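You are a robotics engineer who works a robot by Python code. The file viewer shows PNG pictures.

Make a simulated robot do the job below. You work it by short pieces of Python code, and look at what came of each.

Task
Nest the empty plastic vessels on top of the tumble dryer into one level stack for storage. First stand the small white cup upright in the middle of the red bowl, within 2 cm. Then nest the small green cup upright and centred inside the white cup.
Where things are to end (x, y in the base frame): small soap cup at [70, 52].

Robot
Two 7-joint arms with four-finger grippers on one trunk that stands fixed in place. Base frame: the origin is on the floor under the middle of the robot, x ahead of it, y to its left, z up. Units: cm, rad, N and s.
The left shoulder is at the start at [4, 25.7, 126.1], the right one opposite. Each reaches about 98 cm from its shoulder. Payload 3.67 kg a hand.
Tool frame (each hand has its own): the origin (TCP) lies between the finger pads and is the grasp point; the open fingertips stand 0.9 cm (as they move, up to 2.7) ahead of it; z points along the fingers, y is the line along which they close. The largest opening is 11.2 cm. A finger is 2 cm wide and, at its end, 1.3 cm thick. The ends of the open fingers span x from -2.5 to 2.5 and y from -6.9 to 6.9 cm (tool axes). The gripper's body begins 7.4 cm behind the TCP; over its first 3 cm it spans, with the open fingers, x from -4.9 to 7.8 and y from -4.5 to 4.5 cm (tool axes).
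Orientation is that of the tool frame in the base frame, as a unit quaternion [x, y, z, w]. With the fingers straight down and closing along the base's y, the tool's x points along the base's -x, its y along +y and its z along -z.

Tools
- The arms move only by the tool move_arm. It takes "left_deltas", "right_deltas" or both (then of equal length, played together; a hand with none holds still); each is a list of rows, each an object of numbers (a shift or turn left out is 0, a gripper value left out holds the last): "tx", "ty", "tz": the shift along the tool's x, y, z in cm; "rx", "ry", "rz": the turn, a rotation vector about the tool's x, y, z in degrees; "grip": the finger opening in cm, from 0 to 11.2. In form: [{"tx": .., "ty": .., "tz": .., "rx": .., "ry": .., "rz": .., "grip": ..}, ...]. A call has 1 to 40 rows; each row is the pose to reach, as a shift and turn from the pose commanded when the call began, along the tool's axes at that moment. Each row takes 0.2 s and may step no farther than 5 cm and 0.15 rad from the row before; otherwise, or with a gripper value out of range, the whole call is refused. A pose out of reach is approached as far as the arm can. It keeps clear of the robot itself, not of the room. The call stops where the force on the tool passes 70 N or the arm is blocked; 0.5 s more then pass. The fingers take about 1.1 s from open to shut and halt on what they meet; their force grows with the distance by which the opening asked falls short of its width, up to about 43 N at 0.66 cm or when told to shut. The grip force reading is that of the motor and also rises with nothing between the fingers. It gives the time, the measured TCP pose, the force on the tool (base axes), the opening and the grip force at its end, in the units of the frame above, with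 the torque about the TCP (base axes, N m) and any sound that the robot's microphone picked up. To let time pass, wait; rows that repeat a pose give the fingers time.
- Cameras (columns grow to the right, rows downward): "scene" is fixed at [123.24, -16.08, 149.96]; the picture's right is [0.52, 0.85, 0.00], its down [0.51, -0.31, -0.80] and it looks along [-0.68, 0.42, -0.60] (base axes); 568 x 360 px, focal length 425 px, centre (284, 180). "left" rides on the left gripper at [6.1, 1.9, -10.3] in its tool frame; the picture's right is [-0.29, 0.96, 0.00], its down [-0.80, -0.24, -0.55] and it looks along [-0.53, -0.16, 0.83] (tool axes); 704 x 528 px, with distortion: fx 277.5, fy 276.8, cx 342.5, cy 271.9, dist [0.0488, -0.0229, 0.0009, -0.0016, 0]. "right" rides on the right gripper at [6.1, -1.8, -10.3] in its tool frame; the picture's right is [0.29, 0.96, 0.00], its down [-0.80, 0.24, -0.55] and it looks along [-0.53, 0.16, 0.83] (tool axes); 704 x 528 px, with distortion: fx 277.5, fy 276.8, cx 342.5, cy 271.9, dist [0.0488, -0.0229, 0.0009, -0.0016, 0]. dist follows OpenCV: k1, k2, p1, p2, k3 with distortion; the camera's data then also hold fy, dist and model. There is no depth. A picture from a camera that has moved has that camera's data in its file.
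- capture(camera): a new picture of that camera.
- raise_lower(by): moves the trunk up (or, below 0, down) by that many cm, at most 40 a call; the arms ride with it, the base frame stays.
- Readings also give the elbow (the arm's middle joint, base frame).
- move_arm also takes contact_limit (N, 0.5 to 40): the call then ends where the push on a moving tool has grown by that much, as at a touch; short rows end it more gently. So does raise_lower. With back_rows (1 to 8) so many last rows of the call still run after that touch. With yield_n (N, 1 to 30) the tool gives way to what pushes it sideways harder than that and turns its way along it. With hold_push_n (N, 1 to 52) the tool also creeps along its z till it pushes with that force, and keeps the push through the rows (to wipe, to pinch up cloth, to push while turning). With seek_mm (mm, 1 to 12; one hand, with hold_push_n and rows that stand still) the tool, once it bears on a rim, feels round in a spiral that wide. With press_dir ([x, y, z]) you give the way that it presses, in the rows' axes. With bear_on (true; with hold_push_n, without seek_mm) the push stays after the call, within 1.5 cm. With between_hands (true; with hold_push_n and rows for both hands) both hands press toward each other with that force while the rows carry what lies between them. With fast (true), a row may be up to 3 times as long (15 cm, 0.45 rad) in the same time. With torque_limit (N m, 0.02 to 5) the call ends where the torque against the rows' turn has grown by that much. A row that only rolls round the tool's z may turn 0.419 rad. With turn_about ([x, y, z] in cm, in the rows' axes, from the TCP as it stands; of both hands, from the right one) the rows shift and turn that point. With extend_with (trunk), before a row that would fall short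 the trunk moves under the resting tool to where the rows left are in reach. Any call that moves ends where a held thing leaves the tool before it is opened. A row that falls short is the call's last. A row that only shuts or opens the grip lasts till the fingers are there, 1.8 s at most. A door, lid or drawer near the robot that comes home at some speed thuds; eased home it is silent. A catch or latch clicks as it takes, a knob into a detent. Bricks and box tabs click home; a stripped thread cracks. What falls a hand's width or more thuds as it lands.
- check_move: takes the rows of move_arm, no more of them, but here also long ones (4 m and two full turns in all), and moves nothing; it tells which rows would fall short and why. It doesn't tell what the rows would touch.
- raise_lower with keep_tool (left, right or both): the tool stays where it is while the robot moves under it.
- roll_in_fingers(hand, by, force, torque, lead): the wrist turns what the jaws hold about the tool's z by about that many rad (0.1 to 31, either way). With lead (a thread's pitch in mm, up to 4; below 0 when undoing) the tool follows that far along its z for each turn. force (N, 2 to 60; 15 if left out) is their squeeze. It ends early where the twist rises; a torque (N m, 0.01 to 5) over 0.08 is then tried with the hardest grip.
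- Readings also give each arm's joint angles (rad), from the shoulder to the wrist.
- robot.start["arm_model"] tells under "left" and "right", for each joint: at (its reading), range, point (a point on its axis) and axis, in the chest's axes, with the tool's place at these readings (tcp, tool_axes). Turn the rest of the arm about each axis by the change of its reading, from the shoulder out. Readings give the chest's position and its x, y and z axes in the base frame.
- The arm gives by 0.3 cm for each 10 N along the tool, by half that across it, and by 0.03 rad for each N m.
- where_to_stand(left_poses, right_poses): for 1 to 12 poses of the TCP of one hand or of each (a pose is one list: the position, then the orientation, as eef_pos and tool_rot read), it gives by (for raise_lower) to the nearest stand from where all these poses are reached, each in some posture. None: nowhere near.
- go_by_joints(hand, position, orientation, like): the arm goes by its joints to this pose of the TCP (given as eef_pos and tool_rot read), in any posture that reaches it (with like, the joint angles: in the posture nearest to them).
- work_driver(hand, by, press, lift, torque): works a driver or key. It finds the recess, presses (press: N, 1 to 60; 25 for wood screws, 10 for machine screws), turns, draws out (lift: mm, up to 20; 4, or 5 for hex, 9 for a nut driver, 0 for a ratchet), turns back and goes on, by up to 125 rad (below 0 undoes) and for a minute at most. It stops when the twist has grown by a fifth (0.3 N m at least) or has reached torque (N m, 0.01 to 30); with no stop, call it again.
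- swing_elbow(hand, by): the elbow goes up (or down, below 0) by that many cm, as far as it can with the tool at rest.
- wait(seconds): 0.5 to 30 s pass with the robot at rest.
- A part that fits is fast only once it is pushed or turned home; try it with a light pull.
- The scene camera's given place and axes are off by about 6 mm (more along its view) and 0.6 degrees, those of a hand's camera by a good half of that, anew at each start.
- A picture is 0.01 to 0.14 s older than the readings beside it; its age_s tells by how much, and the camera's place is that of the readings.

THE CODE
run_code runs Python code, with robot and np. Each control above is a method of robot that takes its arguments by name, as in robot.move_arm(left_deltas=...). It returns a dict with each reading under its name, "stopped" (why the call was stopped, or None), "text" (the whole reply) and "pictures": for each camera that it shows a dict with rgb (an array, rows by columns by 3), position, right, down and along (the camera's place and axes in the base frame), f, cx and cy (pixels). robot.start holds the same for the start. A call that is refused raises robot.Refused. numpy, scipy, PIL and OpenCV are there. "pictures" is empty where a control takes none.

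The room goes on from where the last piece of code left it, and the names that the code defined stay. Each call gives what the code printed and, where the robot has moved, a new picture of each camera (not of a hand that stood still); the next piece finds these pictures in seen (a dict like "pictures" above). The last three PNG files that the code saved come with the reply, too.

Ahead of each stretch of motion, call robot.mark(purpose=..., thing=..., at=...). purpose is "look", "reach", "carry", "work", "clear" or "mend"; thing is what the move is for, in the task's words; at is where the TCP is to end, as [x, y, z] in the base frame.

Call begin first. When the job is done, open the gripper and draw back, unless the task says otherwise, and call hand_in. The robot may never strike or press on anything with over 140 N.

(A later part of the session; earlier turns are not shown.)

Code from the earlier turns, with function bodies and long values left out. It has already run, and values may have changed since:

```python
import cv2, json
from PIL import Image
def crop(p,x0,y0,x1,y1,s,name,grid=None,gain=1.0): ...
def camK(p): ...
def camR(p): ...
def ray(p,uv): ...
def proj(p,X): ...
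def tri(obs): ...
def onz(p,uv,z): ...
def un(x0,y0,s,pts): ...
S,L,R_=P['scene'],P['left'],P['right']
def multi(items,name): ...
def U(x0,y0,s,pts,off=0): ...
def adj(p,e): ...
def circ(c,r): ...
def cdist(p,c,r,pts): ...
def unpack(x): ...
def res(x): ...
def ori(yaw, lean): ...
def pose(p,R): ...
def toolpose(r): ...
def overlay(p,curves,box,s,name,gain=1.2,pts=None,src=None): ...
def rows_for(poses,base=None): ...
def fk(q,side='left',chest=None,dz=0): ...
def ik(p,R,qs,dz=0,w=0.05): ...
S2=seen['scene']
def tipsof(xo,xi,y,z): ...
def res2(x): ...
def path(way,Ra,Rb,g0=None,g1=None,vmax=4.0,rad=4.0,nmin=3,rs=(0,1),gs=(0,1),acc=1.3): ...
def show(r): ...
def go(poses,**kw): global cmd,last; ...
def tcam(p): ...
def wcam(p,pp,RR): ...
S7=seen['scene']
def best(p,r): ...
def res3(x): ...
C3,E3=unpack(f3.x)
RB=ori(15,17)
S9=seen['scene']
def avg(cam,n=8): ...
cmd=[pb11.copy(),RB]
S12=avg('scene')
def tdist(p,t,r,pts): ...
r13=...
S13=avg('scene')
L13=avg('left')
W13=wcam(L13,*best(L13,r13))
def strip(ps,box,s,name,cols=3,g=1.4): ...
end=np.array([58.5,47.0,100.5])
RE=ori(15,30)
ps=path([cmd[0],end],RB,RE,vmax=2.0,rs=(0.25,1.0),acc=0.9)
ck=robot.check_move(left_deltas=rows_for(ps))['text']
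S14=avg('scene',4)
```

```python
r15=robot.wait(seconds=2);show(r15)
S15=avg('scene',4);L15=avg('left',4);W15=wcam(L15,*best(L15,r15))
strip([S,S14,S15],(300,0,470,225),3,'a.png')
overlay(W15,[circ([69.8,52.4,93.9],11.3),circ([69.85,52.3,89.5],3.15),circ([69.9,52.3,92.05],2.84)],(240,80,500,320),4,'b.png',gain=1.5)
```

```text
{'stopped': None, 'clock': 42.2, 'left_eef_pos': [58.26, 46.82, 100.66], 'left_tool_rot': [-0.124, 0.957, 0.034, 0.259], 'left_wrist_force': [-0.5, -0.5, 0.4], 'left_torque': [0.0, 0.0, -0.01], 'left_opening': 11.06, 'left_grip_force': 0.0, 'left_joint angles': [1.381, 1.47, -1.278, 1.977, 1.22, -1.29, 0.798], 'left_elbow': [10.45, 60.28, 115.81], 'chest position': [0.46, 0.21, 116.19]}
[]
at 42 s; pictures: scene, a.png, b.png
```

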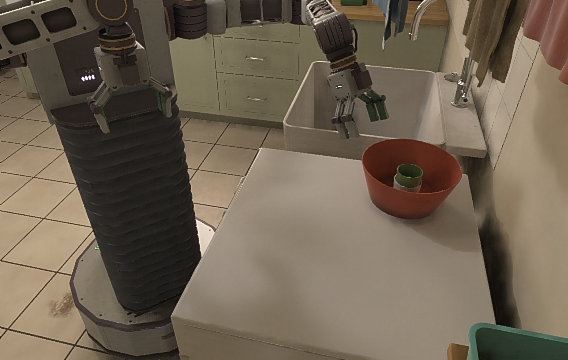

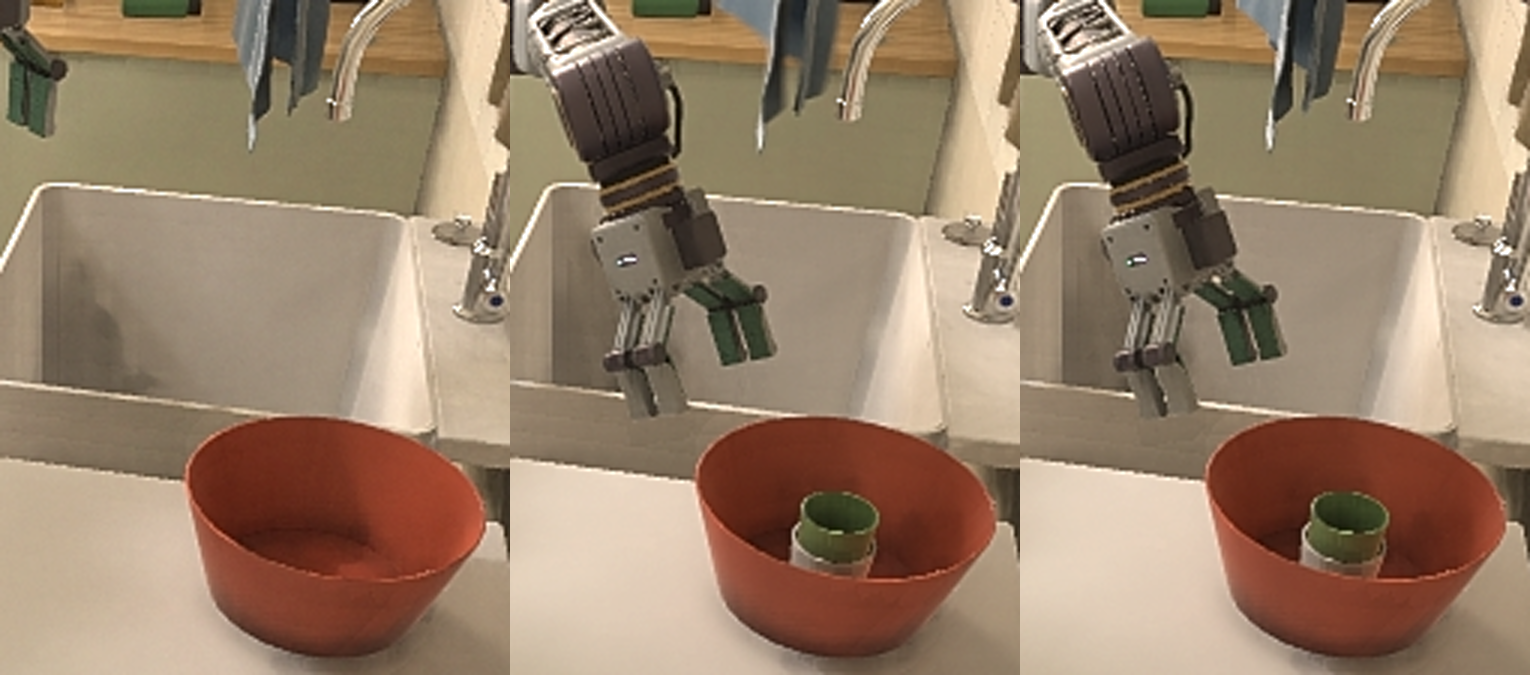

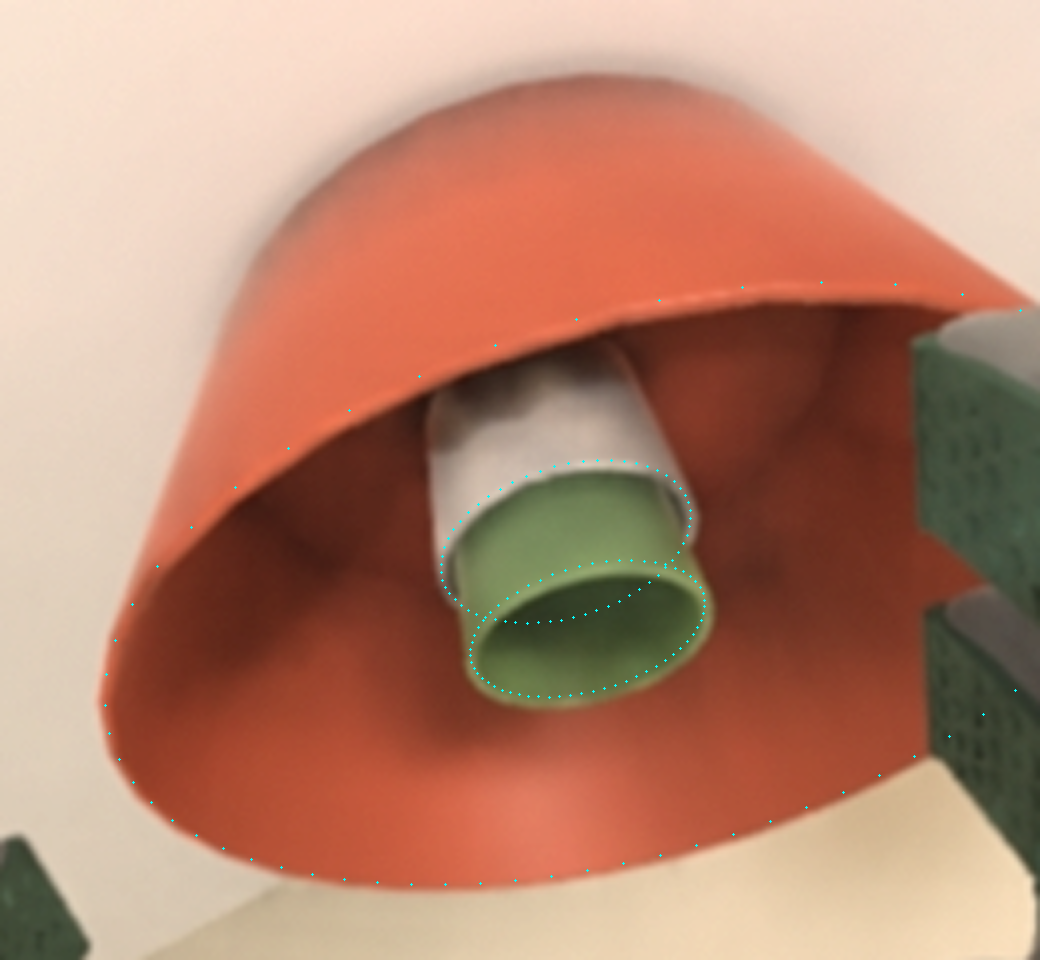

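Request:
hand_in()

```text
Handed in.
```

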